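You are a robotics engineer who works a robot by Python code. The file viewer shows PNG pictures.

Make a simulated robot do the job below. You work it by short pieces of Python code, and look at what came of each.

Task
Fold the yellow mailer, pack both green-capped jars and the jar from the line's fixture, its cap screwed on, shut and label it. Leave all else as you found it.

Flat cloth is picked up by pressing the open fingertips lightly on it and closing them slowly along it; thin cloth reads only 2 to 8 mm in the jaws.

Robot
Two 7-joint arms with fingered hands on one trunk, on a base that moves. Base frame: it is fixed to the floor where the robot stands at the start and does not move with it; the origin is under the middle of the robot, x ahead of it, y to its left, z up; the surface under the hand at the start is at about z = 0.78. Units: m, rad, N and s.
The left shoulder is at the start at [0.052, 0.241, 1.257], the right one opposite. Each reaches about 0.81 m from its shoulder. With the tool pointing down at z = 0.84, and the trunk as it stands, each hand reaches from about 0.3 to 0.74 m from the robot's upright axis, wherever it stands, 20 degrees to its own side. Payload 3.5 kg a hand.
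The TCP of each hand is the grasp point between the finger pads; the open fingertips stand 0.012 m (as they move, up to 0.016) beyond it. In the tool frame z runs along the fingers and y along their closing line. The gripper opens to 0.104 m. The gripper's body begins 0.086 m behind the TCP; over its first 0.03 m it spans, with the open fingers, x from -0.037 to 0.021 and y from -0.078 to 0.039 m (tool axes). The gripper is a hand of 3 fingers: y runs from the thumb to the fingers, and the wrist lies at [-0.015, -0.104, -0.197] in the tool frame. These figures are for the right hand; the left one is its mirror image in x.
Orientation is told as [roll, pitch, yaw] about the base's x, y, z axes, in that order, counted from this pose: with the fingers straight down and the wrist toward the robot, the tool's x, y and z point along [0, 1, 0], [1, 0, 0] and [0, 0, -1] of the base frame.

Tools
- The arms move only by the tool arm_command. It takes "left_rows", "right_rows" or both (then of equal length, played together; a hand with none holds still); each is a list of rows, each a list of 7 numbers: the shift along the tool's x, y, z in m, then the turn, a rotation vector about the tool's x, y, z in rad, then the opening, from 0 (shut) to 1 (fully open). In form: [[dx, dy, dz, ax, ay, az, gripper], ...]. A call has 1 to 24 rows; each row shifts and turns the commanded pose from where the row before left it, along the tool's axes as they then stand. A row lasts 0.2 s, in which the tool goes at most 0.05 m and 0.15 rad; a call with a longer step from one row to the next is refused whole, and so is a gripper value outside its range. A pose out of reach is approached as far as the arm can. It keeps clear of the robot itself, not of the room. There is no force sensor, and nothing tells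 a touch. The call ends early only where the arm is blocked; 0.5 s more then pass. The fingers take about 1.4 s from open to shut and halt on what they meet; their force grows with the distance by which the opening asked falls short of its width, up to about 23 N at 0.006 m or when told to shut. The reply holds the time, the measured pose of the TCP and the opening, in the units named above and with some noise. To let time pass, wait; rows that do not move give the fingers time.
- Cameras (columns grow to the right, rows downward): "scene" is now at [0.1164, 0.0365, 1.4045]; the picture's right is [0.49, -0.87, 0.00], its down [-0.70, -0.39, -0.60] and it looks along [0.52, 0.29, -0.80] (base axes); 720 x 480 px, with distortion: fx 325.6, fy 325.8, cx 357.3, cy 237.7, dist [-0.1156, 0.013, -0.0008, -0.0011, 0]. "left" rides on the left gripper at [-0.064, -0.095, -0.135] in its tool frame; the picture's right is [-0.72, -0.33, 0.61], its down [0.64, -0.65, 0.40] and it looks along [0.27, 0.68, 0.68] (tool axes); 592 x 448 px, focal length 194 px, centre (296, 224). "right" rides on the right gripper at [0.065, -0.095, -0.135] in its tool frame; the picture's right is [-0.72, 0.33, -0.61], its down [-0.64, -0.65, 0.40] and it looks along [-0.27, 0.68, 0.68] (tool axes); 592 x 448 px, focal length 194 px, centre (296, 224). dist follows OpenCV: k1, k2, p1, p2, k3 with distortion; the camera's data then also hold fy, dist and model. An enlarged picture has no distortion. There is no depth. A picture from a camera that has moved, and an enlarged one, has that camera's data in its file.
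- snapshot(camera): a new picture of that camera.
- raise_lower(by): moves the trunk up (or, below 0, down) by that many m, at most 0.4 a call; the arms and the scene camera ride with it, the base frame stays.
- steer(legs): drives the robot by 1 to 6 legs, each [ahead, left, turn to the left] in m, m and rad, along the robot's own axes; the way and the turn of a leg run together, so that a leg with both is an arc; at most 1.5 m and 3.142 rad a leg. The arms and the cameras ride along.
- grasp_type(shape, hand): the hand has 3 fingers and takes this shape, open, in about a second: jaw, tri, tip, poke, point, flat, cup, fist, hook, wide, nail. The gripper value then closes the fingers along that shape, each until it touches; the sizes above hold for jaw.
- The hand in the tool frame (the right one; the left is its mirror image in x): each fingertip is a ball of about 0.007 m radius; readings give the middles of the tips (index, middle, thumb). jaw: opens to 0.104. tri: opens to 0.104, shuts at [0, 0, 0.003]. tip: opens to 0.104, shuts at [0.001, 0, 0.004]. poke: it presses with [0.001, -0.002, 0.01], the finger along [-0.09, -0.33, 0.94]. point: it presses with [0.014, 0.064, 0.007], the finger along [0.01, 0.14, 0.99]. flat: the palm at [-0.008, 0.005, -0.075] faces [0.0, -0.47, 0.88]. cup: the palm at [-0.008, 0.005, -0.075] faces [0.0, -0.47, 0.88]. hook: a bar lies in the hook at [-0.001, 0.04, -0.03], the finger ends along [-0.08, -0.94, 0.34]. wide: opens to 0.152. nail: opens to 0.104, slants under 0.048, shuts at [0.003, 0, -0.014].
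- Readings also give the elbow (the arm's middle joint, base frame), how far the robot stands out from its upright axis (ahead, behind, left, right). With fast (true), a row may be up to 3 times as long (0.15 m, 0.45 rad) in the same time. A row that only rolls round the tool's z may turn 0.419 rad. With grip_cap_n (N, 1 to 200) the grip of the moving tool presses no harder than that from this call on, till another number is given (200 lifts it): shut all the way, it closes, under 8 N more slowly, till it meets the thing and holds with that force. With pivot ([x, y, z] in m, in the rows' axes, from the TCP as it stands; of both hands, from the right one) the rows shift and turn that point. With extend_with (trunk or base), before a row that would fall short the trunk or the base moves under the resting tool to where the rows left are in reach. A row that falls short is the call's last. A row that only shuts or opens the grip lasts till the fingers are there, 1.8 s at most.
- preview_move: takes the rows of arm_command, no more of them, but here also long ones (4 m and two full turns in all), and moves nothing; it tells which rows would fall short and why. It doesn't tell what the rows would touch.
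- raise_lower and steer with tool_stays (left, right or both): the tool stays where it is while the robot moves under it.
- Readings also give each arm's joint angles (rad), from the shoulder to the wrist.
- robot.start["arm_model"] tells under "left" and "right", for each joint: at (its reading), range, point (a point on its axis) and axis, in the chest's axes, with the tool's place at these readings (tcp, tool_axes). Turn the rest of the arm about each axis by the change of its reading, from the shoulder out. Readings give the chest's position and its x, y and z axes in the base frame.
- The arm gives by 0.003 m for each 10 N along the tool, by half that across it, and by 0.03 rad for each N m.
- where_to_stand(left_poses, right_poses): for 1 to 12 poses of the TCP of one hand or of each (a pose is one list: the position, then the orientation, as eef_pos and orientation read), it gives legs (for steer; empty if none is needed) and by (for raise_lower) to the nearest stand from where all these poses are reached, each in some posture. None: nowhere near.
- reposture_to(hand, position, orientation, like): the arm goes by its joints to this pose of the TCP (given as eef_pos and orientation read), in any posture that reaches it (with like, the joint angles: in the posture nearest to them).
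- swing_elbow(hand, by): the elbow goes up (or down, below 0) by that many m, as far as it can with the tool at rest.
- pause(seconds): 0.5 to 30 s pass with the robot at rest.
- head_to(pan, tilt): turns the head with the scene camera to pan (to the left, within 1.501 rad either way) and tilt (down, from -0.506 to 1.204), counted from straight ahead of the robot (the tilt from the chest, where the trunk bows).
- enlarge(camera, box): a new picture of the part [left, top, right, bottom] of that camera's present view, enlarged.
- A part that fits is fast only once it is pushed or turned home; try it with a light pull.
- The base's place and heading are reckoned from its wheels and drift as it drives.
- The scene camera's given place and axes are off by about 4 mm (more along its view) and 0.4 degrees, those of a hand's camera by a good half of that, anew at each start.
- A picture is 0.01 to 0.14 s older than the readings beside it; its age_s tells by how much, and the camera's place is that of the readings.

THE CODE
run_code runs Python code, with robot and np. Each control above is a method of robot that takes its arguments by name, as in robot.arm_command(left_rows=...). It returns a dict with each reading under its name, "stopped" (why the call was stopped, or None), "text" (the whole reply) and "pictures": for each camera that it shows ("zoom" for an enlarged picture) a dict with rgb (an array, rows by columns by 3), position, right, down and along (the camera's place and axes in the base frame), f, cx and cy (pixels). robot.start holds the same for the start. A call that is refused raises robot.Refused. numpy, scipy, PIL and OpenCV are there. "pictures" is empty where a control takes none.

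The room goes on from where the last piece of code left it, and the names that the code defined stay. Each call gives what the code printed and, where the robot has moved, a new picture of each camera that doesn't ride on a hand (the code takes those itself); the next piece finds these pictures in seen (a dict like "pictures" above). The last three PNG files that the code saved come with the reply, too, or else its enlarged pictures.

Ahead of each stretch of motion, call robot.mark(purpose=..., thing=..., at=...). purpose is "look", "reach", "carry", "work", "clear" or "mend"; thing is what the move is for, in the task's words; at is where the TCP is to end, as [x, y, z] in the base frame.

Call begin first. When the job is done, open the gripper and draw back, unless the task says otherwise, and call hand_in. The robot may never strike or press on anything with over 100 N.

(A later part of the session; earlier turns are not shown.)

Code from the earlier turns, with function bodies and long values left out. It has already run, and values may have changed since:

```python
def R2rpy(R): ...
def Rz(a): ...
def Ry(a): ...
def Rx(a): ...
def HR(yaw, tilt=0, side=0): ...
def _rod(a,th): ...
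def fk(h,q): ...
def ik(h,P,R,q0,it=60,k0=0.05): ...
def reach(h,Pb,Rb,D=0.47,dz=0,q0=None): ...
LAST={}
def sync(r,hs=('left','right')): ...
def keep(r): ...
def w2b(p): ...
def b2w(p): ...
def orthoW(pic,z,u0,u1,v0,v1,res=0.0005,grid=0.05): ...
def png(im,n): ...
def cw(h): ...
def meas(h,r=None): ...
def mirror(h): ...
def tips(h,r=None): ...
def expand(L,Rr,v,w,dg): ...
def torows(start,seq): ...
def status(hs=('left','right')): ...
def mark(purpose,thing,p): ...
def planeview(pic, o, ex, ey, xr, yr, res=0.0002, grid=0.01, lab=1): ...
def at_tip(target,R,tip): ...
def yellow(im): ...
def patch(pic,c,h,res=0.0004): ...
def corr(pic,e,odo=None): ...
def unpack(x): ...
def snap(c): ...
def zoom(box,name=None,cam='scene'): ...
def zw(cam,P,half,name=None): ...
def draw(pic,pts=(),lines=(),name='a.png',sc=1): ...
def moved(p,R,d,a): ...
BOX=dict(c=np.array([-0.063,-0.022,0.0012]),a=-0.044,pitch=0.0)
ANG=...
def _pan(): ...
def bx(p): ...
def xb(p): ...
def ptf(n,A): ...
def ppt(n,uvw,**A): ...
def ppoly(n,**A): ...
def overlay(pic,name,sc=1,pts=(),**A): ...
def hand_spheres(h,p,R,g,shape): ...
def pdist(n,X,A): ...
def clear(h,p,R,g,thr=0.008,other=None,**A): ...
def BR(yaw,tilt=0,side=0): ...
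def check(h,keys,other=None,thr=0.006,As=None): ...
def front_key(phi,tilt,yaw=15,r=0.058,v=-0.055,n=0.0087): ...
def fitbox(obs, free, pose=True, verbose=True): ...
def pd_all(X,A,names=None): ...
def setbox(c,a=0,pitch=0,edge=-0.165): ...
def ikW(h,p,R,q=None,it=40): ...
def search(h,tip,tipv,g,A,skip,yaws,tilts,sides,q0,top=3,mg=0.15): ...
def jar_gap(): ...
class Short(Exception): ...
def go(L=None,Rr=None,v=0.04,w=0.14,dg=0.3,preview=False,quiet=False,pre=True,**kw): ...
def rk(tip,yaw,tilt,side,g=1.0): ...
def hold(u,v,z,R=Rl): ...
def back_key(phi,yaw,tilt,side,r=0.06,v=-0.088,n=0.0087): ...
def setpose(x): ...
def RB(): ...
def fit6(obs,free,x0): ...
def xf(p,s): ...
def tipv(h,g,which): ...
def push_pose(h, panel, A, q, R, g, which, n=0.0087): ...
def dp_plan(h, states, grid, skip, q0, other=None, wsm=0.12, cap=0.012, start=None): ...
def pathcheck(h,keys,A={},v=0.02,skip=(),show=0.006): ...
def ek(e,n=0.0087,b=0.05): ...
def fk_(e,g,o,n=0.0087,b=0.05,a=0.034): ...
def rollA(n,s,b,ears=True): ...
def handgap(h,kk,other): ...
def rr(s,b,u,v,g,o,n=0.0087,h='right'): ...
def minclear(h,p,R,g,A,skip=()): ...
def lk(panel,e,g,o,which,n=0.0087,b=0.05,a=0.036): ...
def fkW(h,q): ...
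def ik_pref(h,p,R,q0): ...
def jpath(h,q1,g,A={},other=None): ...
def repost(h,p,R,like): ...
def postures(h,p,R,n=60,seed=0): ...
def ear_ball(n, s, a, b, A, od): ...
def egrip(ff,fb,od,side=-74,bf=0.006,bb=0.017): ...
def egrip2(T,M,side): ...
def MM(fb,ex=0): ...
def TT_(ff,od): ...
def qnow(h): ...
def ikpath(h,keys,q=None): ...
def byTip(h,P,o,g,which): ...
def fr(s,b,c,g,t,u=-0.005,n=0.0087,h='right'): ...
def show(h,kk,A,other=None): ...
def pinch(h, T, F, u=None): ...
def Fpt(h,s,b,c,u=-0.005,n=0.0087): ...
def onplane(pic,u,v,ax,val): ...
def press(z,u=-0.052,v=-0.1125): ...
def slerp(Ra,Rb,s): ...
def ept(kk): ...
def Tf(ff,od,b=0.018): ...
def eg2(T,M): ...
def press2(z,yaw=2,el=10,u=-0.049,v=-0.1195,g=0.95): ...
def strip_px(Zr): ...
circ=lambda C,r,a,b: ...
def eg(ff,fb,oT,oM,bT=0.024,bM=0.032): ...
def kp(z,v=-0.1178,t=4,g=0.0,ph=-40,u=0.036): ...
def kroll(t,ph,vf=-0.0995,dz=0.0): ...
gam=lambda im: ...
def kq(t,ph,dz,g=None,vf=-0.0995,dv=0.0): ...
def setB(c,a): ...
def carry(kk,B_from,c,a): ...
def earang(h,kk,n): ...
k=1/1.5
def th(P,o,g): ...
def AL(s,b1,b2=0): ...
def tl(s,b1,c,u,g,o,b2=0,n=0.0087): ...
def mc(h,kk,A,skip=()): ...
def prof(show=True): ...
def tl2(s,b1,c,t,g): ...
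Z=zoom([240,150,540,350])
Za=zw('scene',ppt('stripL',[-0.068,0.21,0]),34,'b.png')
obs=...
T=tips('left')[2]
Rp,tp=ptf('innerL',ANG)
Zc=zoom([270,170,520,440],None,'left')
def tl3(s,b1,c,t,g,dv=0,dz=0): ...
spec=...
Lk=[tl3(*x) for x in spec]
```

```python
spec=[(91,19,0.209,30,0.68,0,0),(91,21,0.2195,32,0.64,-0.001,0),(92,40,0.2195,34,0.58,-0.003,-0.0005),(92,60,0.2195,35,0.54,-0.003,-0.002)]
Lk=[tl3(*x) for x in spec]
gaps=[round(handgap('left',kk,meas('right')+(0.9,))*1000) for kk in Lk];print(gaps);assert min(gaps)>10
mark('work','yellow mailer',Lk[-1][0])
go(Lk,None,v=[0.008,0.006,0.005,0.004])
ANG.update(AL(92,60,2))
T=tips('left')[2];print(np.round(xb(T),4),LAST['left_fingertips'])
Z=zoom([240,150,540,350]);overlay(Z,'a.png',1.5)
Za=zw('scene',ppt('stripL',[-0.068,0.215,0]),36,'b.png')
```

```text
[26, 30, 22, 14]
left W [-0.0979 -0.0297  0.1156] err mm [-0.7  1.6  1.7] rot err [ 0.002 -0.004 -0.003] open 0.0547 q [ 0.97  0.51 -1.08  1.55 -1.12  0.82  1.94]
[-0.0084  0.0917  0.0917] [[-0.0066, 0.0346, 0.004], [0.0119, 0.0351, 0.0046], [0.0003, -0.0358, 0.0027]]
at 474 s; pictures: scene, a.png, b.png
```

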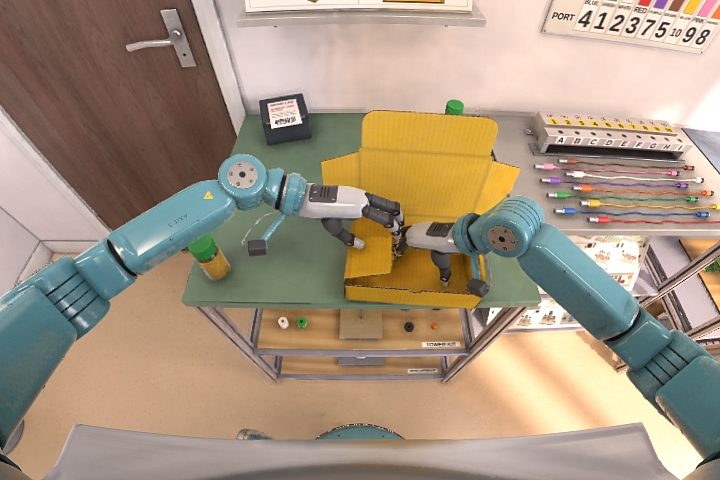

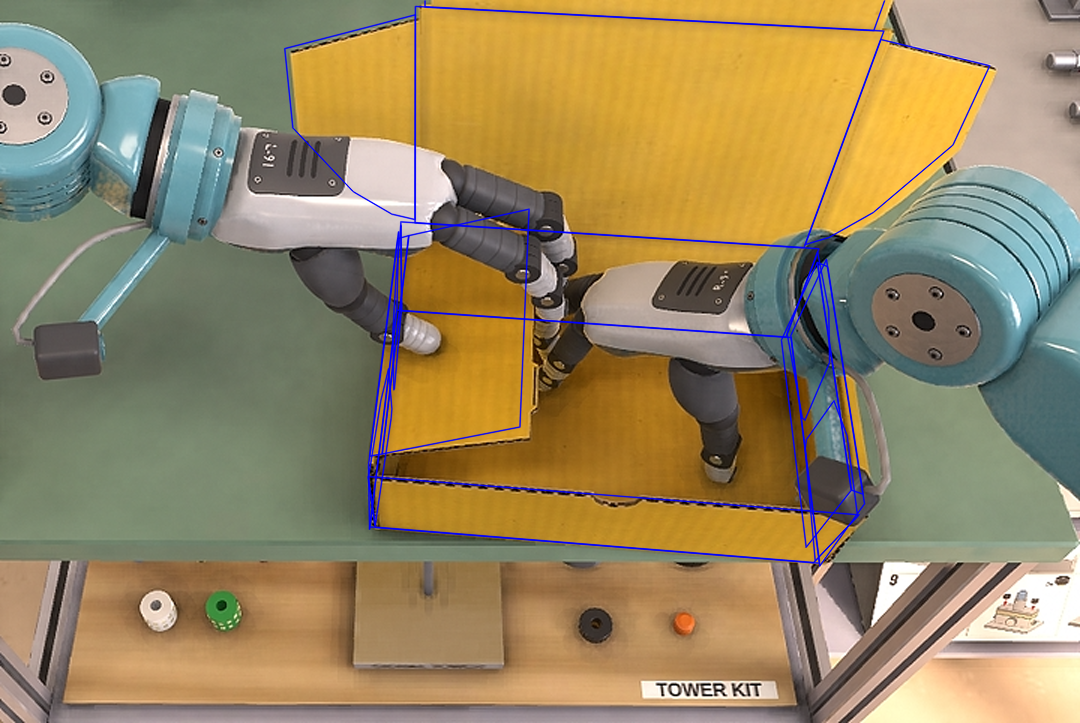

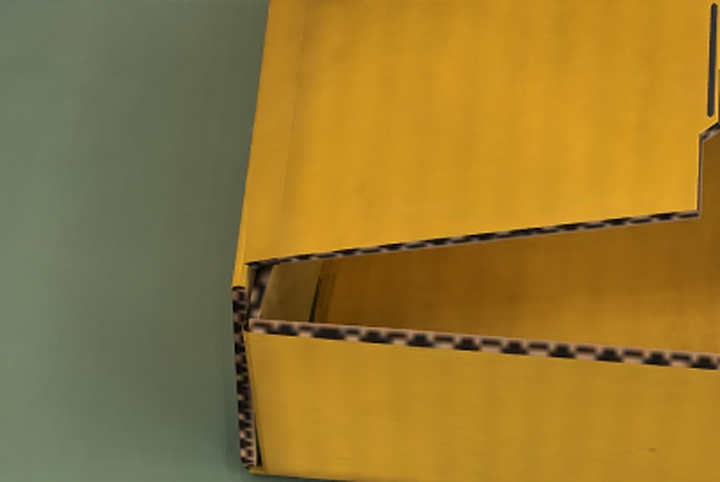

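```python
ANG['innerL']=1
obs=[(Za,697,213,'innerL',(-0.0655,0.269)),(Za,239,291,'sideL',(-0.073,0.191)),(Za,249,265,'stripL',(-0.068,0.192)),(Za,251,326,'front',(-0.144,0.115)),(Za,252,470,'base',(-0.0725,0.118)),(Z,820*k,566*k,'base',(-0.0725,-0.118)),(Z,418*k,6*k,'lid',(0.2835,0.107)),(Z,887*k,32*k,'lid',(0.2835,-0.107))]
fitbox(obs,['sideL','stripL','front','back'])
T=tips('left')[2];Rp,tp=ptf('innerL',ANG);print('thumb in panel',np.round((T-tp)@Rp,4),np.round(xb(T),4))
c=cw('left');print('cmd thumb',np.round(xb(c[0]+c[1]@tipv('left',c[2],'thumb')),4))
for x in[(84,72,0.2205,33,0.56,-0.001,-0.0015),(74,82,0.2205,31,0.58,-0.001,-0.0015),(63,94,0.2205,29,0.6,-0.001,-0.0015)]:
    kk=tl3(*x);print(x[:2],np.round(xb(kk[0]+kk[1]@tipv('left',kk[2],'thumb')),4),round(handgap('left',kk,meas('right')+(0.9,))*1000),mc('left',kk,AL(x[0],x[1],2),skip=('thumb3','thumb2.8')))
```

```text
c [-0.0959 -0.0959  0.0012] a -5.0 deg {'sideL': np.float64(91.5), 'stripL': np.float64(69.2), 'front': np.float64(84.3), 'back': np.float64(82.8)} res mm [0.3 0.  0.3 1.6 1.6 1.8 0.6 0.5]
thumb in panel [-0.0082  0.2182 -0.0106] [-0.0082  0.0936  0.0917]
cmd thumb [-0.0079  0.0922  0.0907]
(84, 72) [-0.008   0.1003  0.0896] 18 (8, 'innerL:thumb2.5')
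(74, 82) [-0.008   0.1128  0.0872] 25 (8, 'innerL:thumb2.5')
(63, 94) [-0.008   0.1255  0.0816] 33 (8, 'innerL:thumb2.5')
at 474 s; pictures: none, as the robot has not moved
```

```python
def tl4(s,b1,t,g,dv=-0.001,dz=-0.0012):
    kk=tl(s,b1,0.2182,-0.008,g,(-88,t,0),b2=1,n=0.0104);return (kk[0]+RB()@[0,dv,dz],kk[1],kk[2])
spec=[(88,76,32,0.54),(77,85,28,0.56),(64,96,25,0.58)]
Lk=[tl4(*x) for x in spec]
gaps=[round(handgap('left',kk,meas('right')+(0.9,))*1000) for kk in Lk];print(gaps,[np.round(xb(kk[0]+kk[1]@tipv('left',kk[2],'thumb')),4) for kk in Lk]);assert min(gaps)>8
mark('work','yellow mailer',Lk[-1][0])
go(Lk,None,v=0.004)
ANG.update(AL(64,96,1))
T=tips('left')[2];print(np.round(xb(T),4),LAST['left_fingertips'])
Z=zoom([240,150,540,350]);overlay(Z,'a.png',1.5)
Za=zw('scene',ppt('stripL',[-0.068,0.215,0]),38,'b.png')
```

```text
[14, 22, 33] [array([-0.008,  0.096,  0.089]), array([-0.008 ,  0.1105,  0.0879]), array([-0.008 ,  0.1267,  0.0832])]
left W [-0.0945  0.0004  0.1048] err mm [0.1 2.6 2.7] rot err [ 0.003 -0.005 -0.003] open 0.0625 q [ 1.07  0.57 -1.18  1.59 -1.23  0.85  2.09]
[-0.0075  0.131   0.0836] [[-0.0056, 0.0365, 0.0037], [0.0114, 0.0367, 0.0034], [0.0005, -0.0401, 0.0035]]
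at 476 s; pictures: scene, a.png, b.png
```

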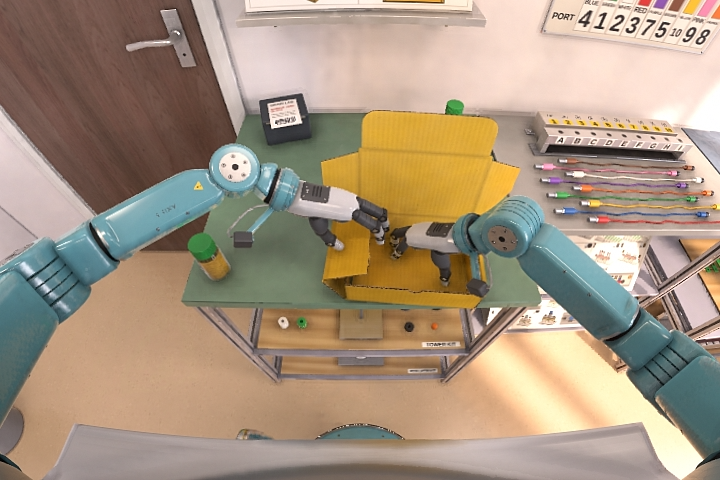

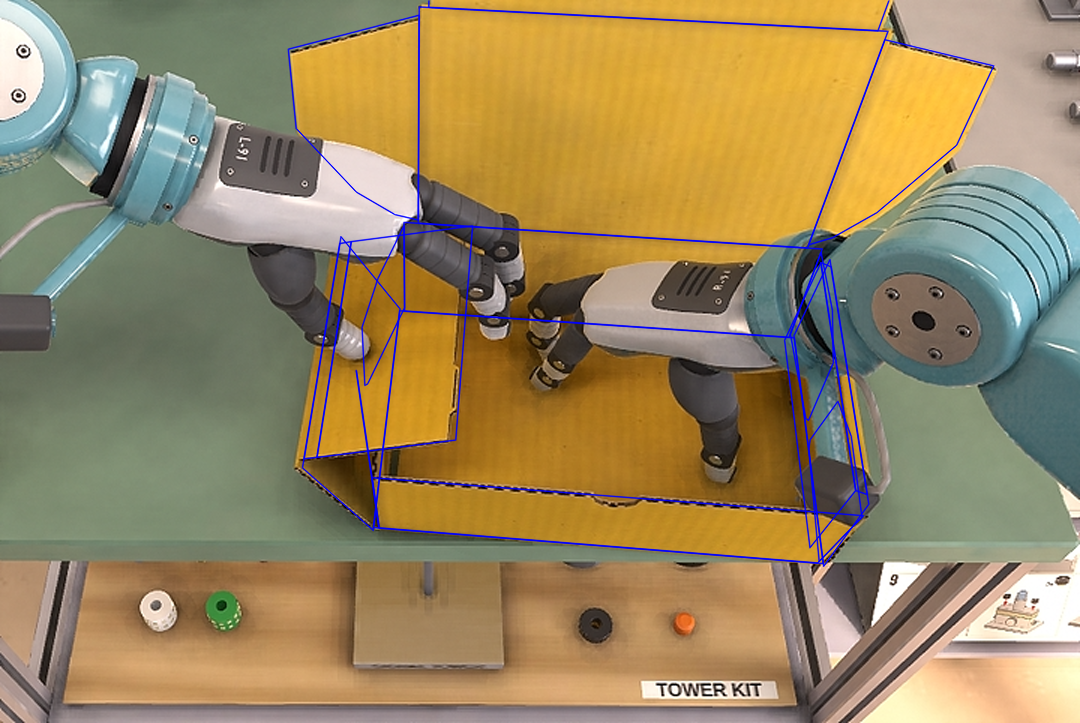

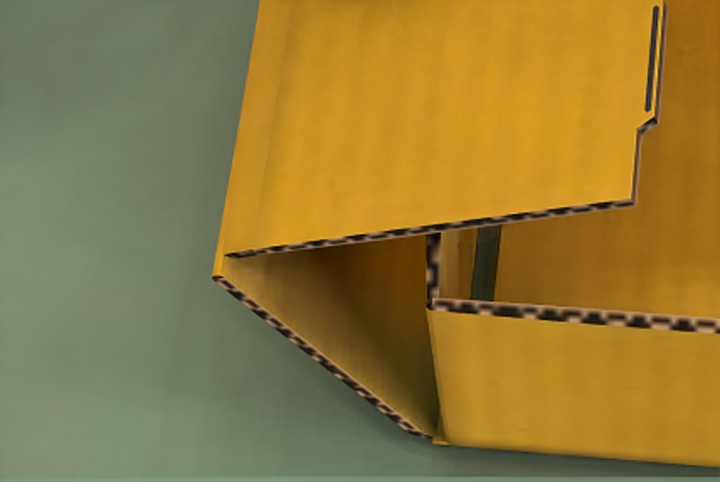

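```python
obs=[(Za,634,203,'innerL',(-0.0655,0.269)),(Za,217,278,'sideL',(-0.073,0.191)),(Za,227,256,'stripL',(-0.068,0.192)),(Za,432,303,'front',(-0.144,0.115)),(Za,437,441,'base',(-0.0725,0.118)),(Z,820*k,566*k,'base',(-0.0725,-0.118)),(Z,418*k,6*k,'lid',(0.2835,0.107)),(Z,887*k,32*k,'lid',(0.2835,-0.107))]
fitbox(obs,['sideL','stripL','front','back'])
T=tips('left')[2];Rp,tp=ptf('innerL',ANG);print('thumb in panel',np.round((T-tp)@Rp,4),np.round(xb(T),4))
def PL(s,b1,b2,c,n,u=-0.005): return xb(ppt('innerL',[u,c,-n],**AL(s,b1,b2)))
rnow=meas('right')+(0.87,)
st=[((76,85,1),lambda A:(PL(*A,0.218,0.010),PL(*A,0.262,0.018))),
    ((87,75,1),lambda A:(PL(*A,0.218,0.010),PL(*A,0.256,0.009))),
    ((90,75,6),lambda A:(PL(*A,0.205,0.018),PL(*A,0.253,0.0087))),
    ((91,75,11),lambda A:([-0.005,0.133,0.082],PL(*A,0.251,0.0087))),
    ((91,75,17),lambda A:([-0.005,0.136,0.055],PL(*A,0.249,0.0087)))]
for be,c,tv,tz in[(105,.248,.132,.041),(120,.247,.129,.034),(135,.246,.128,.030),(150,.245,.1275,.028),(165,.244,.1275,.027)]:
    st.append(((91,75,be-75),(lambda c,tv,tz:lambda A:([-0.005,tv,tz],PL(*A,c,0.0087)))(c,tv,tz)))
Lk=[]
for A,fn in st:
    kk,t=pinch('left',*fn(A));Lk.append(kk)
    print(A,'tilt %.0f g %.2f'%(t,kk[2]),np.round(xb(kk[0]),3),'gap',round(handgap('left',kk,rnow)*1000),mc('left',kk,AL(*A),skip=('thumb3','thumb2.8','index3','middle3','index2.8','middle2.8')),'wall-right',[x for x in clear('right',*rnow,thr=0.012,**AL(*A)) if 'inner' in x])
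q=ikpath('left',Lk)
```

```text
c [-0.0957 -0.0959  0.0012] a -5.0 deg {'sideL': np.float64(61.0), 'stripL': np.float64(98.9), 'front': np.float64(84.4), 'back': np.float64(82.8)} res mm [0.1 0.2 0.4 1.1 1.7 1.8 0.6 0.5]
thumb in panel [-0.0076  0.2187 -0.0112] [-0.0076  0.131   0.0836]
(76, 85, 1) tilt 31 g 0.29 [-0.008  0.095  0.102] gap 48 (11, 'innerL:thumb2.5') wall-right []
(87, 75, 1) tilt 19 g 0.23 [-0.008  0.081  0.098] gap 33 (9, 'innerL:index2.5') wall-right []
(90, 75, 6) tilt 0 g 0.33 [-0.007  0.082  0.096] gap 19 (8, 'innerL:index2.5') wall-right []
(91, 75, 11) tilt 5 g 0.59 [-0.008  0.095  0.087] gap 23 (8, 'innerL:index2.5') wall-right ['innerL:index0.5 7']
(91, 75, 17) tilt 20 g 0.64 [-0.008  0.098  0.071] gap 23 (8, 'innerL:index2.5') wall-right ['innerL:index0.8 3']
(91, 75, 30) tilt 23 g 0.61 [-0.008  0.097  0.058] gap 20 (8, 'innerL:index2.5') wall-right ['innerL:index1.0 -3']
(91, 75, 45) tilt 21 g 0.53 [-0.008  0.097  0.048] gap 20 (7, 'innerL:index2.5') wall-right ['innerL:index1.5 5']
(91, 75, 60) tilt 18 g 0.44 [-0.008  0.1    0.041] gap 24 (7, 'innerL:index2.5') wall-right []
(91, 75, 75) tilt 14 g 0.33 [-0.008  0.104  0.036] gap 29 (6, 'innerL:middle2.5') wall-right []
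(91, 75, 90) tilt 11 g 0.22 [-0.007  0.109  0.033] gap 34 (5, 'innerL:index2.5') wall-right []
[-0.095 -0.001  0.103] [ 1.02  0.56 -1.14  1.52 -1.07  0.88  1.89] e 0.0000 m 0.96 elbow z 0.24
[-0.096 -0.014  0.1  ] [ 1.23  0.52 -1.36  1.57 -1.25  0.82  2.18] e 0.0000 m 0.83 elbow z 0.28
[-0.096 -0.013  0.097] [ 1.44  0.41 -1.55  1.57 -1.46  0.92  2.52] e 0.0000 m 0.48 elbow z 0.32
[-0.095 -0.     0.088] [ 1.39  0.47 -1.52  1.58 -1.4   0.88  2.41] e 0.0000 m 0.59 elbow z 0.31
[-0.095  0.002  0.072] [ 1.19  0.55 -1.39  1.52 -1.15  0.79  2.02] e 0.0000 m 0.95 elbow z 0.27
[-0.095  0.001  0.059] [ 1.13  0.54 -1.36  1.47 -1.09  0.79  1.91] e 0.0000 m 0.94 elbow z 0.26
[-0.095  0.001  0.05 ] [ 1.14  0.53 -1.4   1.46 -1.11  0.78  1.92] e 0.0000 m 0.93 elbow z 0.26
[-0.095  0.004  0.042] [ 1.18  0.52 -1.44  1.46 -1.15  0.77  1.98] e 0.0000 m 0.92 elbow z 0.26
[-0.094  0.008  0.037] [ 1.22  0.51 -1.49  1.47 -1.21  0.77  2.06] e 0.0000 m 0.92 elbow z 0.27
[-0.094  0.014  0.034] [ 1.24  0.51 -1.52  1.48 -1.26  0.77  2.11] e 0.0000 m 0.89 elbow z 0.28
at 476 s; pictures: none, as the robot has not moved
```

```python
pR,RR_,gR=cw('right')
dv=RB()@np.array([0.002,-0.016,0])
Rk=[(pR+0.3*dv+[0,0,0.0095],RR_,0.86),(pR+dv+[0,0,0.008],RR_,0.78),(pR+dv+[0,0,0.0005],RR_,0.78)]
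rn=(pR+dv+[0,0,0.006],RR_,0.78)
print(clear('right',*rn,thr=0.012,**AL(91,75,30)))
sts=[((68,93,1),lambda A:(PL(*A,0.2187,0.0098),PL(*A,0.275,0.020))),
    ((77,86,1),lambda A:(PL(*A,0.2187,0.0098),PL(*A,0.261,0.017))),
    ((87,76,1),lambda A:(PL(*A,0.2187,0.0100),PL(*A,0.255,0.0095)))]
Lk=[]
for A,fn in sts:
    kk,t=pinch('left',*fn(A));Lk.append(kk);print(A,'tilt %.0f g %.2f'%(t,kk[2]),round(handgap('left',kk,rn)*1000))
mark('work','yellow mailer',Lk[-1][0])
go(Lk,Rk,v=0.005,dg=0.08)
ANG.update(AL(87,76,1))
print(np.round(xb(tips('left')),4),np.round(xb(tips('right')),4))
Z=zoom([240,150,540,350]);overlay(Z,'a.png',1.5)
Za=zw('scene',ppt('stripL',[-0.055,0.225,0]),40,'b.png')
```

```text
['base:thumb3.0 -1', 'table:thumb3.0 2']
(68, 93, 1) tilt 30 g 0.41 62
(77, 86, 1) tilt 28 g 0.27 60
(87, 76, 1) tilt 18 g 0.21 49
left W [-0.0988 -0.0128  0.0977] err mm [-2.6  1.5 -1.5] rot err [-0.005 -0.001 -0.004] open 0.0198 q [ 1.15  0.51 -1.26  1.58 -1.32  0.88  2.2 ]
right W [-0.0902 -0.1284  0.0142] err mm [ 1.8 -1.1  6.5] rot err [-0.009  0.005 -0.003] open 0.082 q [ 0.57  0.63 -0.71  1.86  0.9  -1.09 -0.22]
[[-0.0162  0.0693  0.0986]
 [ 0.0014  0.0669  0.0985]
 [-0.0117  0.0922  0.0926]] [[ 0.0266  0.0107  0.0106]
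 [ 0.042   0.0037  0.0109]
 [-0.0188 -0.0789  0.0096]]
at 479 s; pictures: scene, a.png, b.png
```

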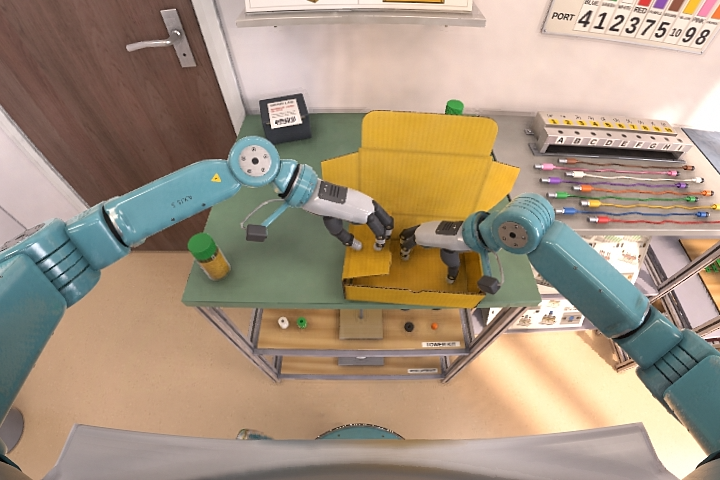

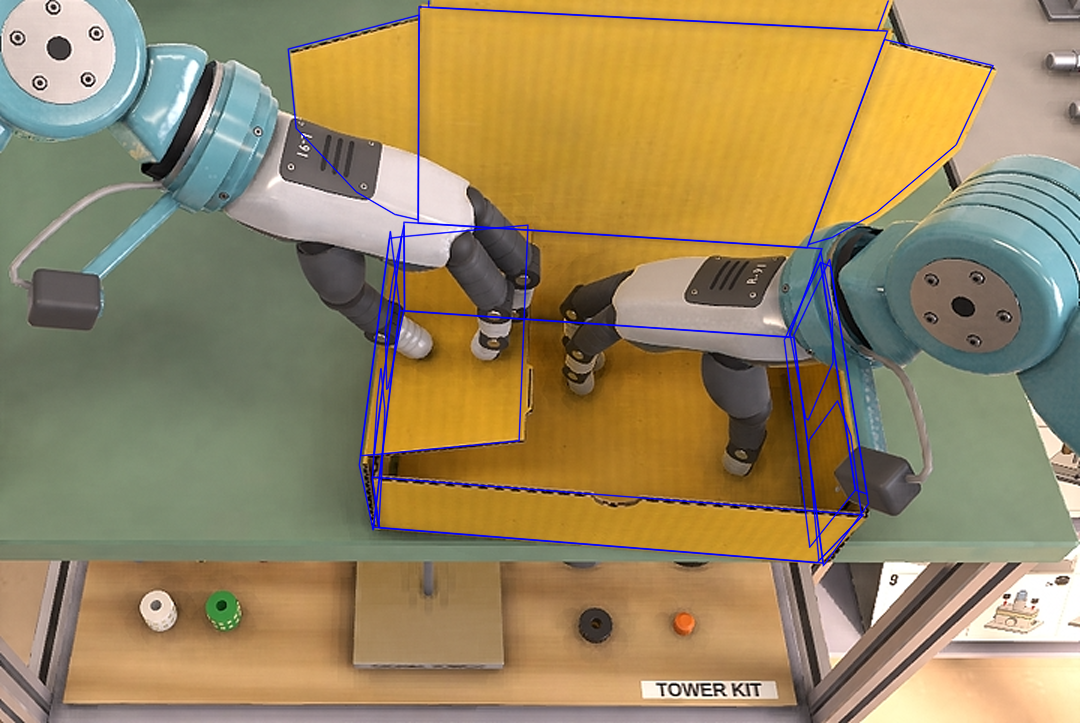

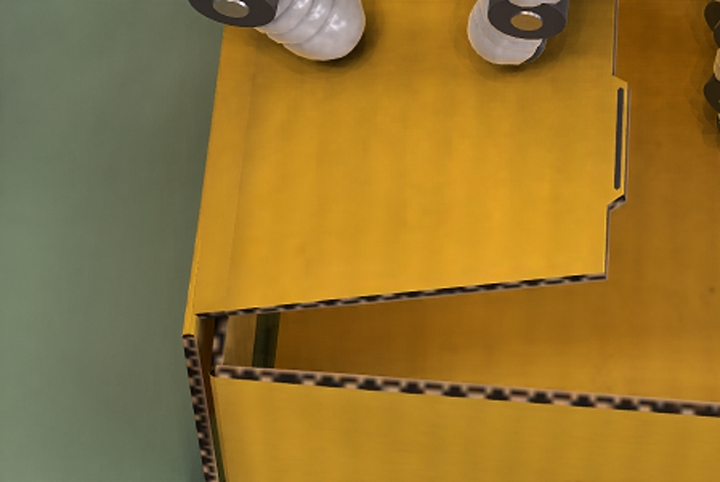

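```python
sts=[((89,76,6),lambda A:(PL(*A,0.207,0.016),PL(*A,0.254,0.0095))),
    ((90,76,11),lambda A:([-0.005,0.132,0.084],PL(*A,0.252,0.0095))),
    ((91,76,18),lambda A:([-0.005,0.136,0.057],PL(*A,0.250,0.0095)))]
Lk=[]
for A,fn in sts:
    kk,t=pinch('left',*fn(A));Lk.append(kk);print(A,'tilt %.0f g %.2f'%(t,kk[2]),round(handgap('left',kk,meas('right')+(0.78,))*1000))
mark('work','yellow mailer',Lk[-1][0])
go(Lk,None,v=0.007,w=0.08,dg=0.08)
ANG.update(AL(91,76,18))
print(np.round(xb(tips('left')),4),LAST['left_fingertips'])
Z=zoom([240,150,540,350]);overlay(Z,'a.png',1.5)
Za=zw('scene',ppt('stripL',[-0.055,0.225,0]),40,'b.png')
```

```text
(89, 76, 6) tilt 4 g 0.32 37
(90, 76, 11) tilt 4 g 0.57 40
(91, 76, 18) tilt 17 g 0.65 37
left W [-0.0966  0.0046  0.0742] err mm [-1.9  2.9  1.8] rot err [-0.006 -0.007 -0.004] open 0.0678 q [ 1.12  0.53 -1.27  1.55 -1.31  0.88  2.12]
[[-0.0156  0.0597  0.0811]
 [ 0.0018  0.0589  0.0821]
 [-0.0086  0.1383  0.0576]] [[-0.0058, 0.0409, 0.0045], [0.0116, 0.0418, 0.0038], [0.0008, -0.0412, 0.0031]]
at 482 s; pictures: scene, a.png, b.png
```

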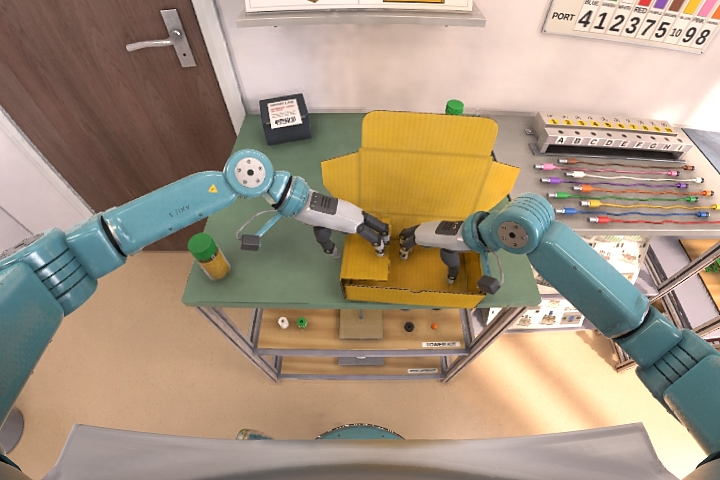

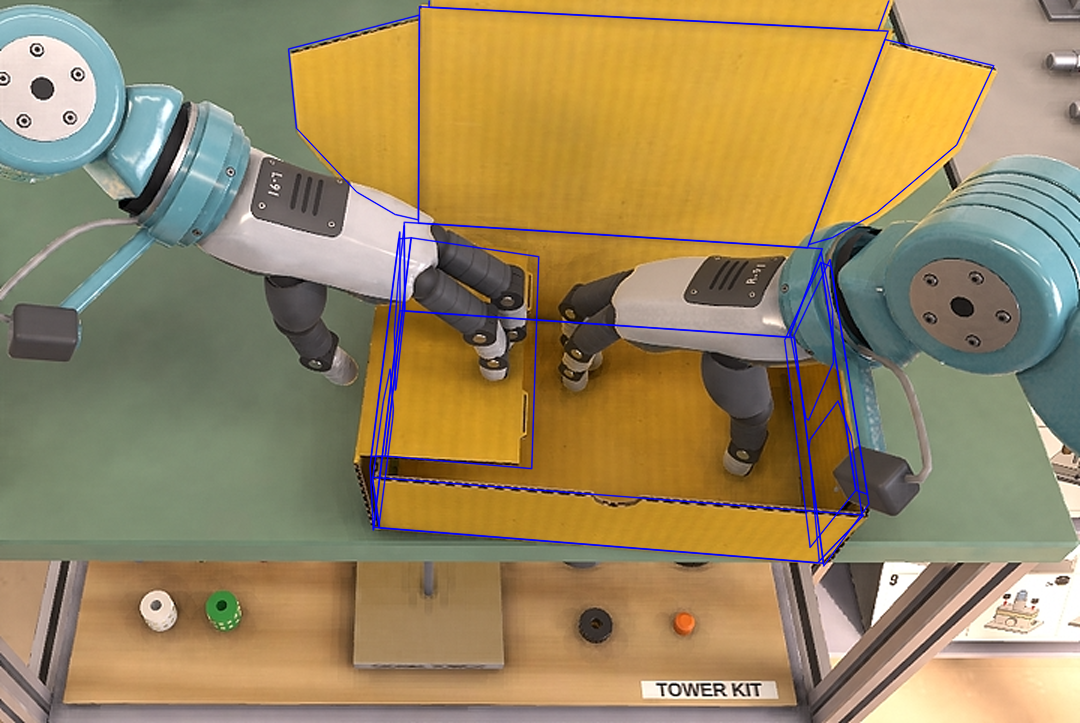

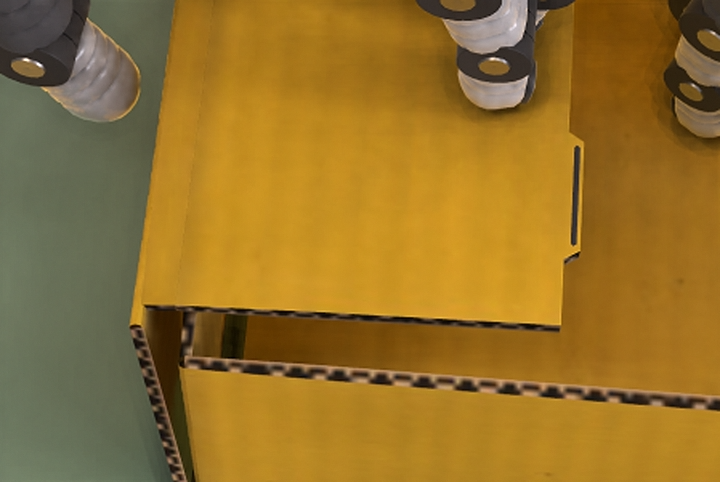

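```python
sts=[((91,76,14),lambda A:([-0.005,0.1235,0.050],PL(*A,0.254,0.0095))),
    ((91.5,76,36),lambda A:([-0.005,0.1230,0.042],PL(*A,0.251,0.0092)))]
Lk=[]
for A,fn in sts:
    kk,t=pinch('left',*fn(A));Lk.append(kk);print(A,'tilt %.0f g %.2f'%(t,kk[2]),round(handgap('left',kk,meas('right')+(0.78,))*1000),mc('left',kk,AL(*A),skip=('thumb3','thumb2.8','index3','middle3','index2.8','middle2.8')))
mark('work','yellow mailer',Lk[-1][0])
go(Lk,None,v=0.004,w=0.06,dg=0.05)
ANG.update(AL(91.5,76,36))
print(np.round(xb(tips('left')),4),LAST['left_fingertips'])
Z=zoom([240,150,540,350]);overlay(Z,'a.png',1.5)
Za=zw('scene',ppt('stripL',[-0.055,0.225,0]),40,'b.png')
```

```text
(91, 76, 14) tilt 27 g 0.60 36 (4, 'sideL:thumb2.5')
(91.5, 76, 36) tilt 18 g 0.52 32 (3, 'sideL:thumb2.5')
left W [-0.0964 -0.0012  0.0596] err mm [-1.   3.7  3.6] rot err [ 0.003 -0.004  0.   ] open 0.0483 q [ 1.09  0.51 -1.27  1.5  -1.31  0.86  2.08]
[[-0.0143  0.0644  0.0636]
 [ 0.0018  0.0628  0.0646]
 [-0.0087  0.1233  0.0464]] [[-0.0054, 0.03, 0.0044], [0.0107, 0.0318, 0.0039], [0.0001, -0.0313, 0.0024]]
at 484 s; pictures: scene, a.png, b.png
```

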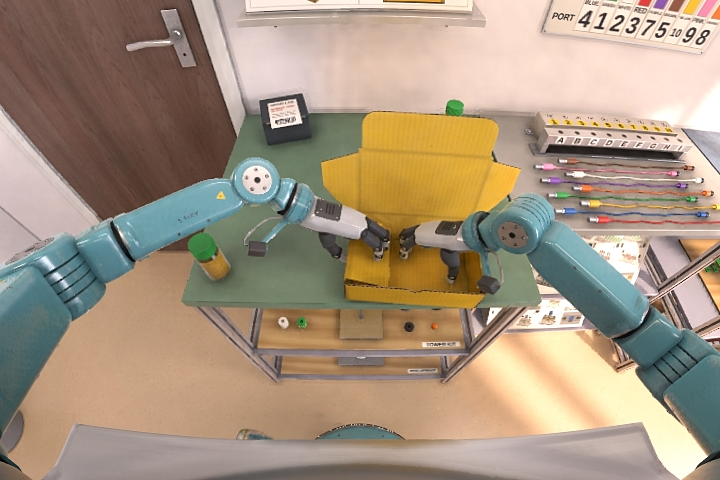

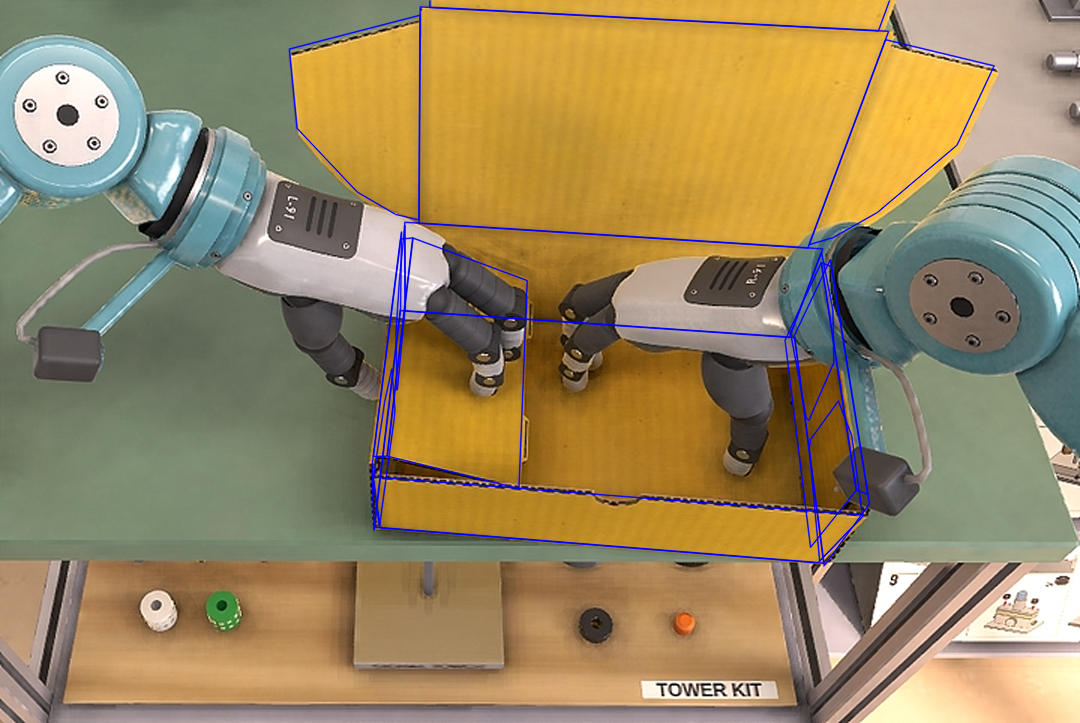

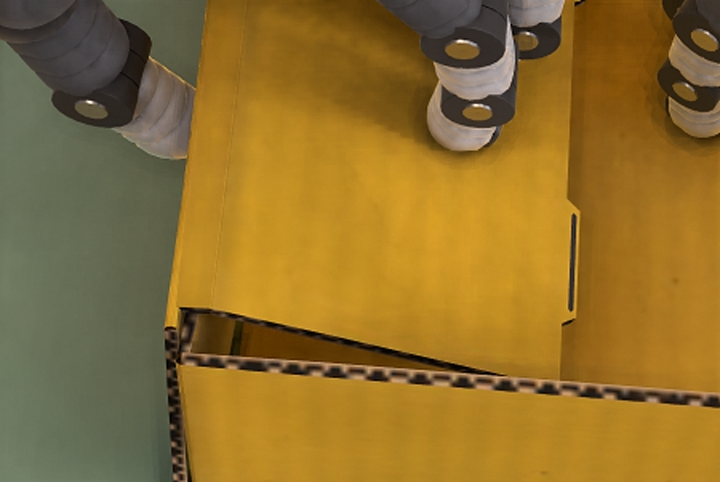

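```python
sts=[((91.5,80,47),lambda A:([-0.005,0.1235,0.036],PL(*A,0.249,0.009))),
    ((91.5,78,64),lambda A:([-0.005,0.124,0.031],PL(*A,0.247,0.0087))),
    ((91,76,84),lambda A:([-0.005,0.1245,0.028],PL(*A,0.245,0.0087)))]
Lk=[]
for A,fn in sts:
    kk,t=pinch('left',*fn(A));Lk.append(kk);print(A,'tilt %.0f g %.2f'%(t,kk[2]),np.round(xb(kk[0]),4),round(handgap('left',kk,meas('right')+(0.78,))*1000),mc('left',kk,AL(*A),skip=('thumb3','thumb2.8','index3','middle3','index2.8','middle2.8')))
mark('work','yellow mailer',Lk[-1][0])
go(Lk,None,v=0.005,w=0.06,dg=0.05)
ANG.update(AL(91,76,84))
print(np.round(xb(tips('left')),4),LAST['left_fingertips'])
Z=zoom([240,150,540,350]);overlay(Z,'a.png',1.5)
Za=zw('scene',bx([-0.03,0.105,0.04]),40,'b.png')
```

```text
(91.5, 80, 47) tilt 14 g 0.45 [-0.0075  0.0941  0.0456] 35 (3, 'sideL:thumb2.5')
(91.5, 78, 64) tilt 12 g 0.36 [-0.0075  0.0989  0.0385] 40 (3, 'sideL:thumb2.5')
(91, 76, 84) tilt 10 g 0.23 [-0.0075  0.1057  0.0335] 47 (4, 'sideL:thumb2.5')
left W [-0.0954  0.0109  0.0366] err mm [-1.4  0.7  1.9] rot err [ 0.003 -0.001  0.002] open 0.0295 q [ 1.14  0.5  -1.36  1.49 -1.41  0.88  2.18]
[[-0.0147  0.085   0.0345]
 [ 0.0017  0.085   0.0359]
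 [-0.0091  0.1237  0.0297]] [[-0.0058, 0.0208, 0.0046], [0.0106, 0.0211, 0.0033], [-0.0001, -0.0181, 0.0025]]
at 486 s; pictures: scene, a.png, b.png
```

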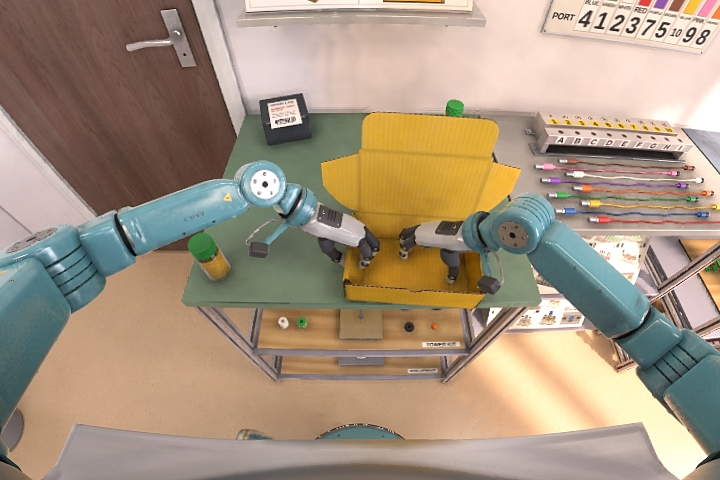

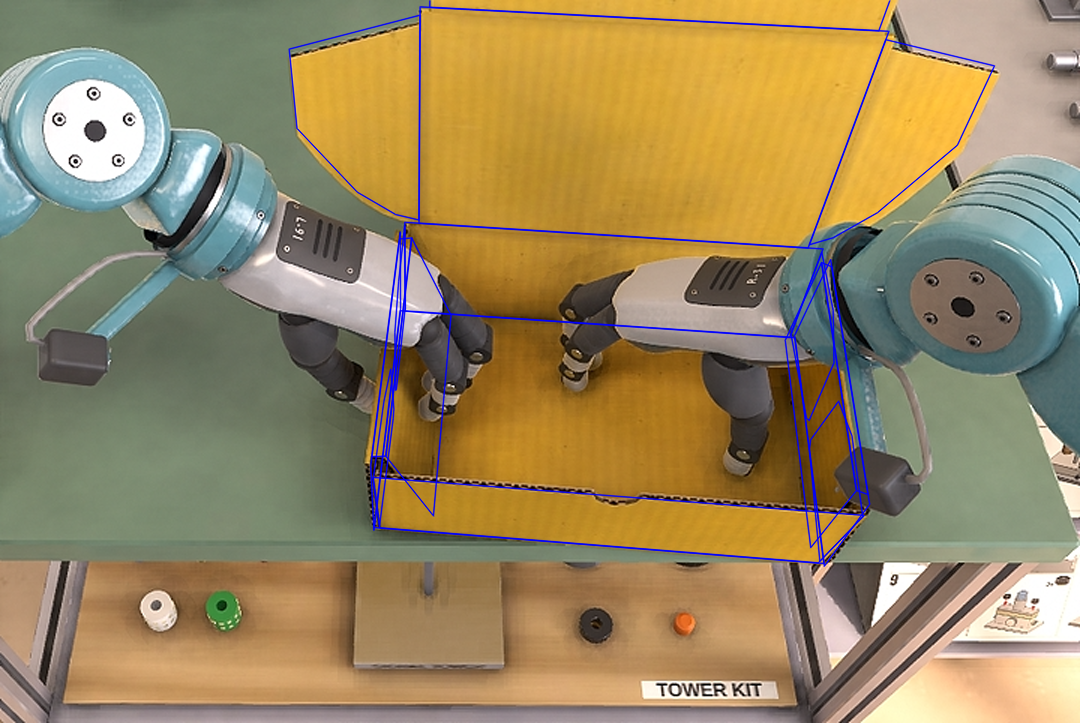

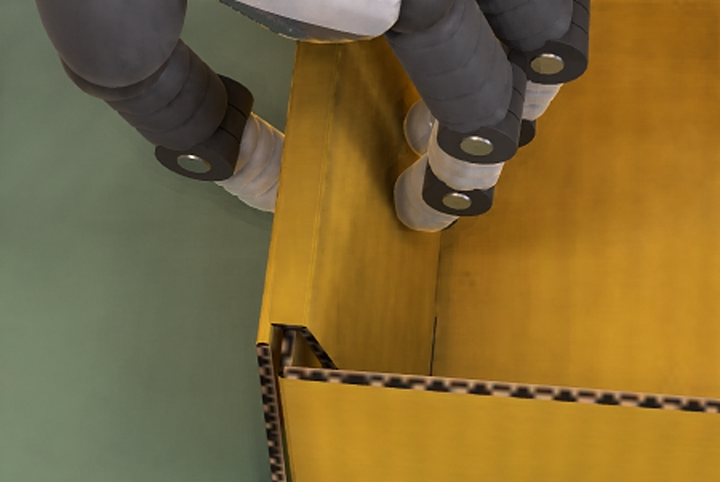

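```python
kk1,t=pinch('left',[-0.005,0.1238,0.027],PL(91,80,91,0.245,0.0087))
R_=BR(-90,6,0);kk2=(bx([-0.0075,0.1145,0.0305]),R_,0.0)
print(t,kk1[2],xb(kk1[0]),mc('left',(kk2[0],R_,0.085),AL(91,85,94),skip=('thumb3','thumb2.8','index3','middle3','index2.8','middle2.8')))
mark('work','yellow mailer',kk2[0])
go([kk1,kk2,kk2],None,v=0.003,w=0.06,dg=0.04)
ANG.update(AL(91,85,94))
print(np.round(xb(tips('left')),4),LAST['left_fingertips'])
Z=zoom([240,150,540,350]);overlay(Z,'a.png',1.5)
Za=zw('scene',bx([-0.03,0.11,0.03]),30,'b.png')
Zr=zw('right',bx([0,0.112,0.03]),70,'c.png')
```

```text
7.359088861691499 0.14065722915434428 [-0.0075  0.1094  0.0309] (3, 'innerL:middle2.5')
left W [-0.0945  0.0164  0.0344] err mm [-1.2 -2.5  2.7] rot err [-0.014 -0.008 -0.005] open 0.0186 q [ 1.18  0.49 -1.39  1.51 -1.46  0.89  2.24]
[[-0.015   0.0952  0.032 ]
 [ 0.0025  0.0958  0.0323]
 [-0.0087  0.1237  0.0297]] [[-0.0064, 0.0165, 0.0031], [0.0111, 0.0158, 0.0029], [-0.0003, -0.0121, 0.0021]]
at 488 s; pictures: scene, a.png, b.png, c.png
```

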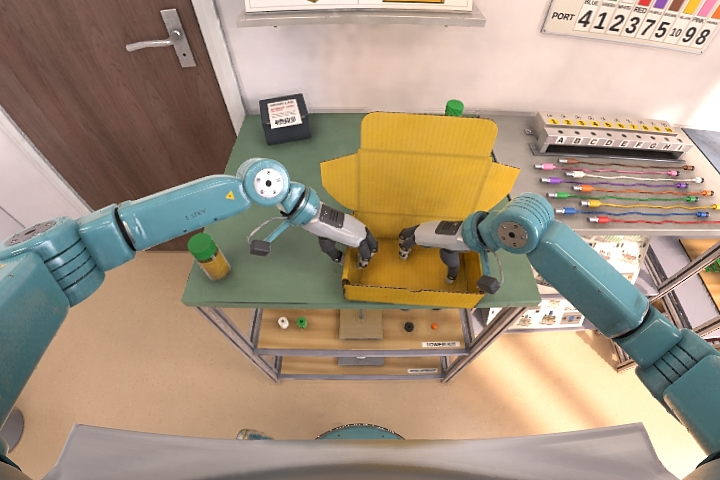

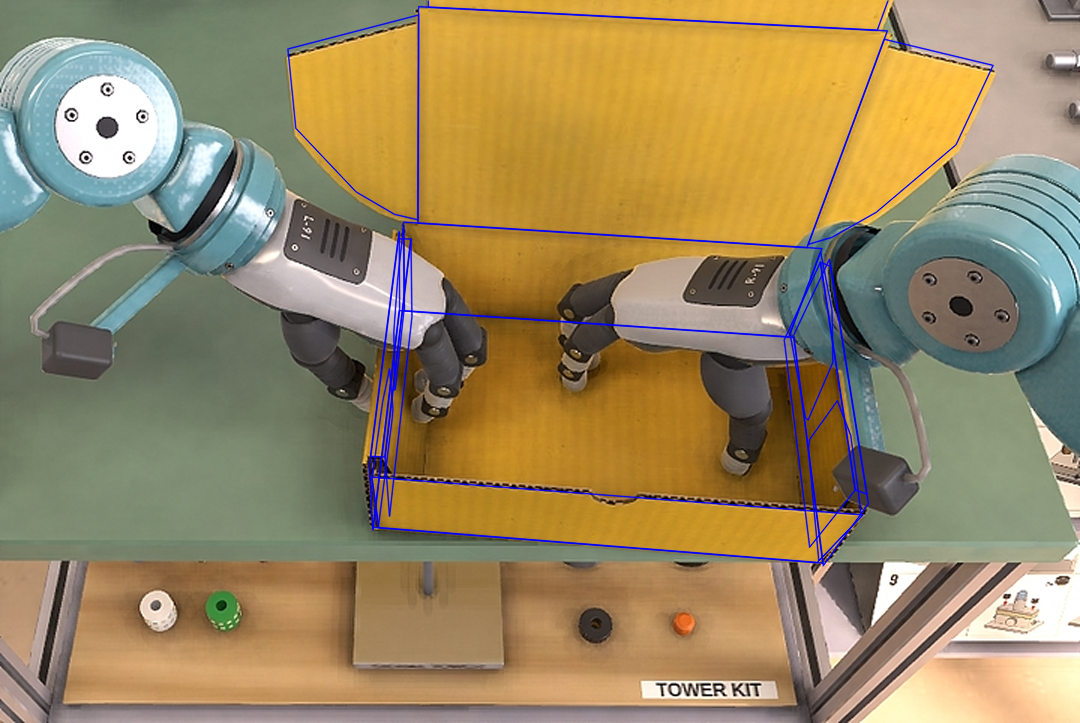

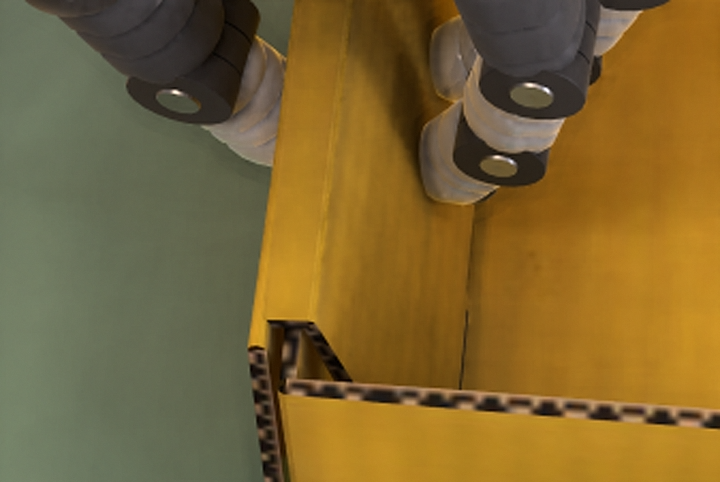

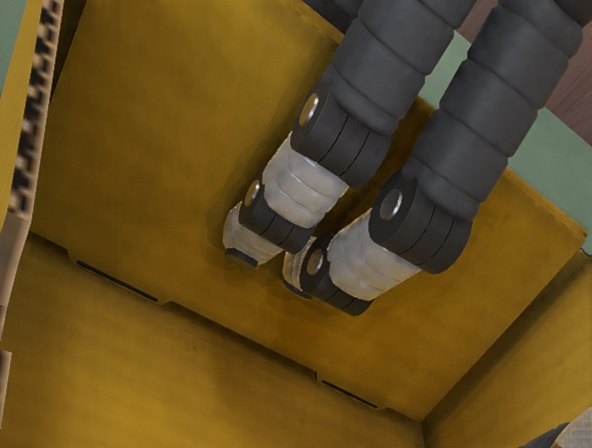

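```python
R_=BR(-90,15,0);kk3=(bx([-0.0075,0.1135,0.0365]),R_,0.0)
mark('work','yellow mailer',kk3[0])
go([kk3,kk3],None,v=0.003,w=0.05)
print(np.round(xb(tips('left')),4),LAST['left_fingertips'])
Za=zw('scene',bx([-0.03,0.11,0.03]),30,'b.png')
Zr=zw('right',bx([0,0.112,0.03]),70,'c.png')
```

```text
left W [-0.0949  0.0199  0.0352] err mm [-1.5  2.  -2.5] rot err [ 0.    -0.004 -0.003] open 0.0126 q [ 1.08  0.53 -1.3   1.48 -1.32  0.87  2.05]
[[-0.0129  0.1053  0.033 ]
 [ 0.0015  0.1037  0.0351]
 [-0.0095  0.1228  0.0304]] [[-0.0037, 0.0095, 0.0036], [0.0107, 0.0115, 0.002], [-0.0003, -0.0081, 0.0016]]
at 490 s; pictures: scene, b.png, c.png
```

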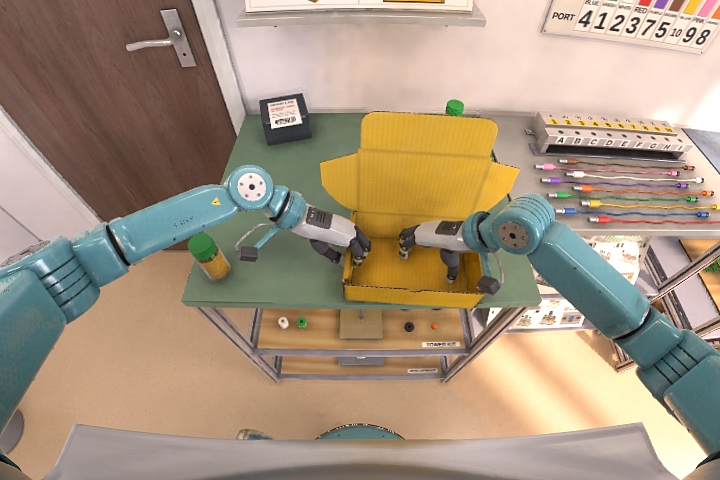

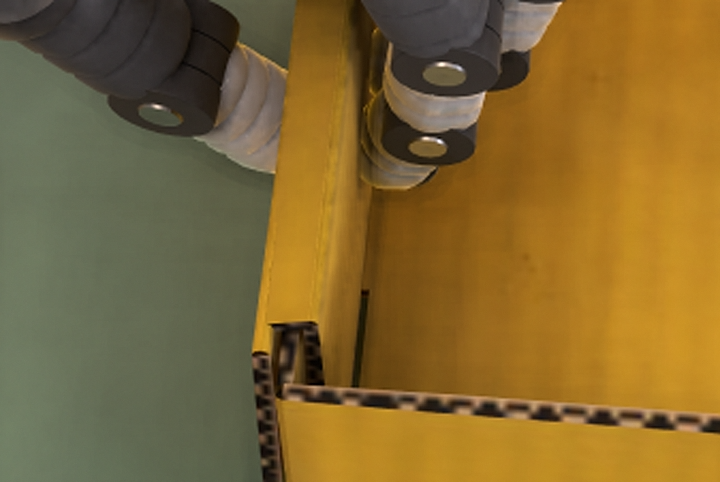

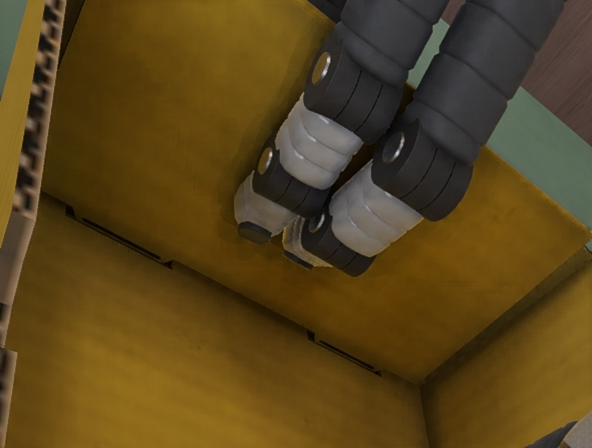

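```python
Zr0=zw('right',bx([-0.0375,0.111,0.002]),19)
R_=BR(-90,2,0);kk4=(bx([-0.0075,0.1130,0.0265]),R_,0.0)
print(mc('left',(bx([-0.0075,0.114,0.031]),R_,0.08),AL(91,75,104),skip=('thumb3','thumb2.8','index3','middle3','index2.8','middle2.8')))
mark('work','yellow mailer',kk4[0])
go([kk4,kk4],None,v=0.003,w=0.06)
print(np.round(xb(tips('left')),4),LAST['left_fingertips'])
Za=zw('scene',bx([-0.03,0.11,0.03]),30,'b.png')
Zr=zw('right',bx([-0.0375,0.111,0.002]),19);Zr2=zw('right',bx([0.0375,0.111,0.002]),19)
png(gam(np.hstack([Zr0['rgb'],Zr['rgb'],Zr2['rgb']])),'c.png')
```

```text
(3, 'innerL:middle2.5')
left W [-0.0944  0.0188  0.0338] err mm [-1.   1.4  6.1] rot err [-0.008 -0.004 -0.004] open 0.0126 q [ 1.22  0.47 -1.43  1.51 -1.52  0.92  2.32]
[[-0.0129  0.1042  0.0307]
 [ 0.001   0.1041  0.0315]
 [-0.0088  0.1237  0.0314]] [[-0.0043, 0.0101, 0.0023], [0.0096, 0.0101, 0.0016], [-0.0003, -0.0094, 0.0008]]
at 491 s; pictures: scene, b.png, c.png
```

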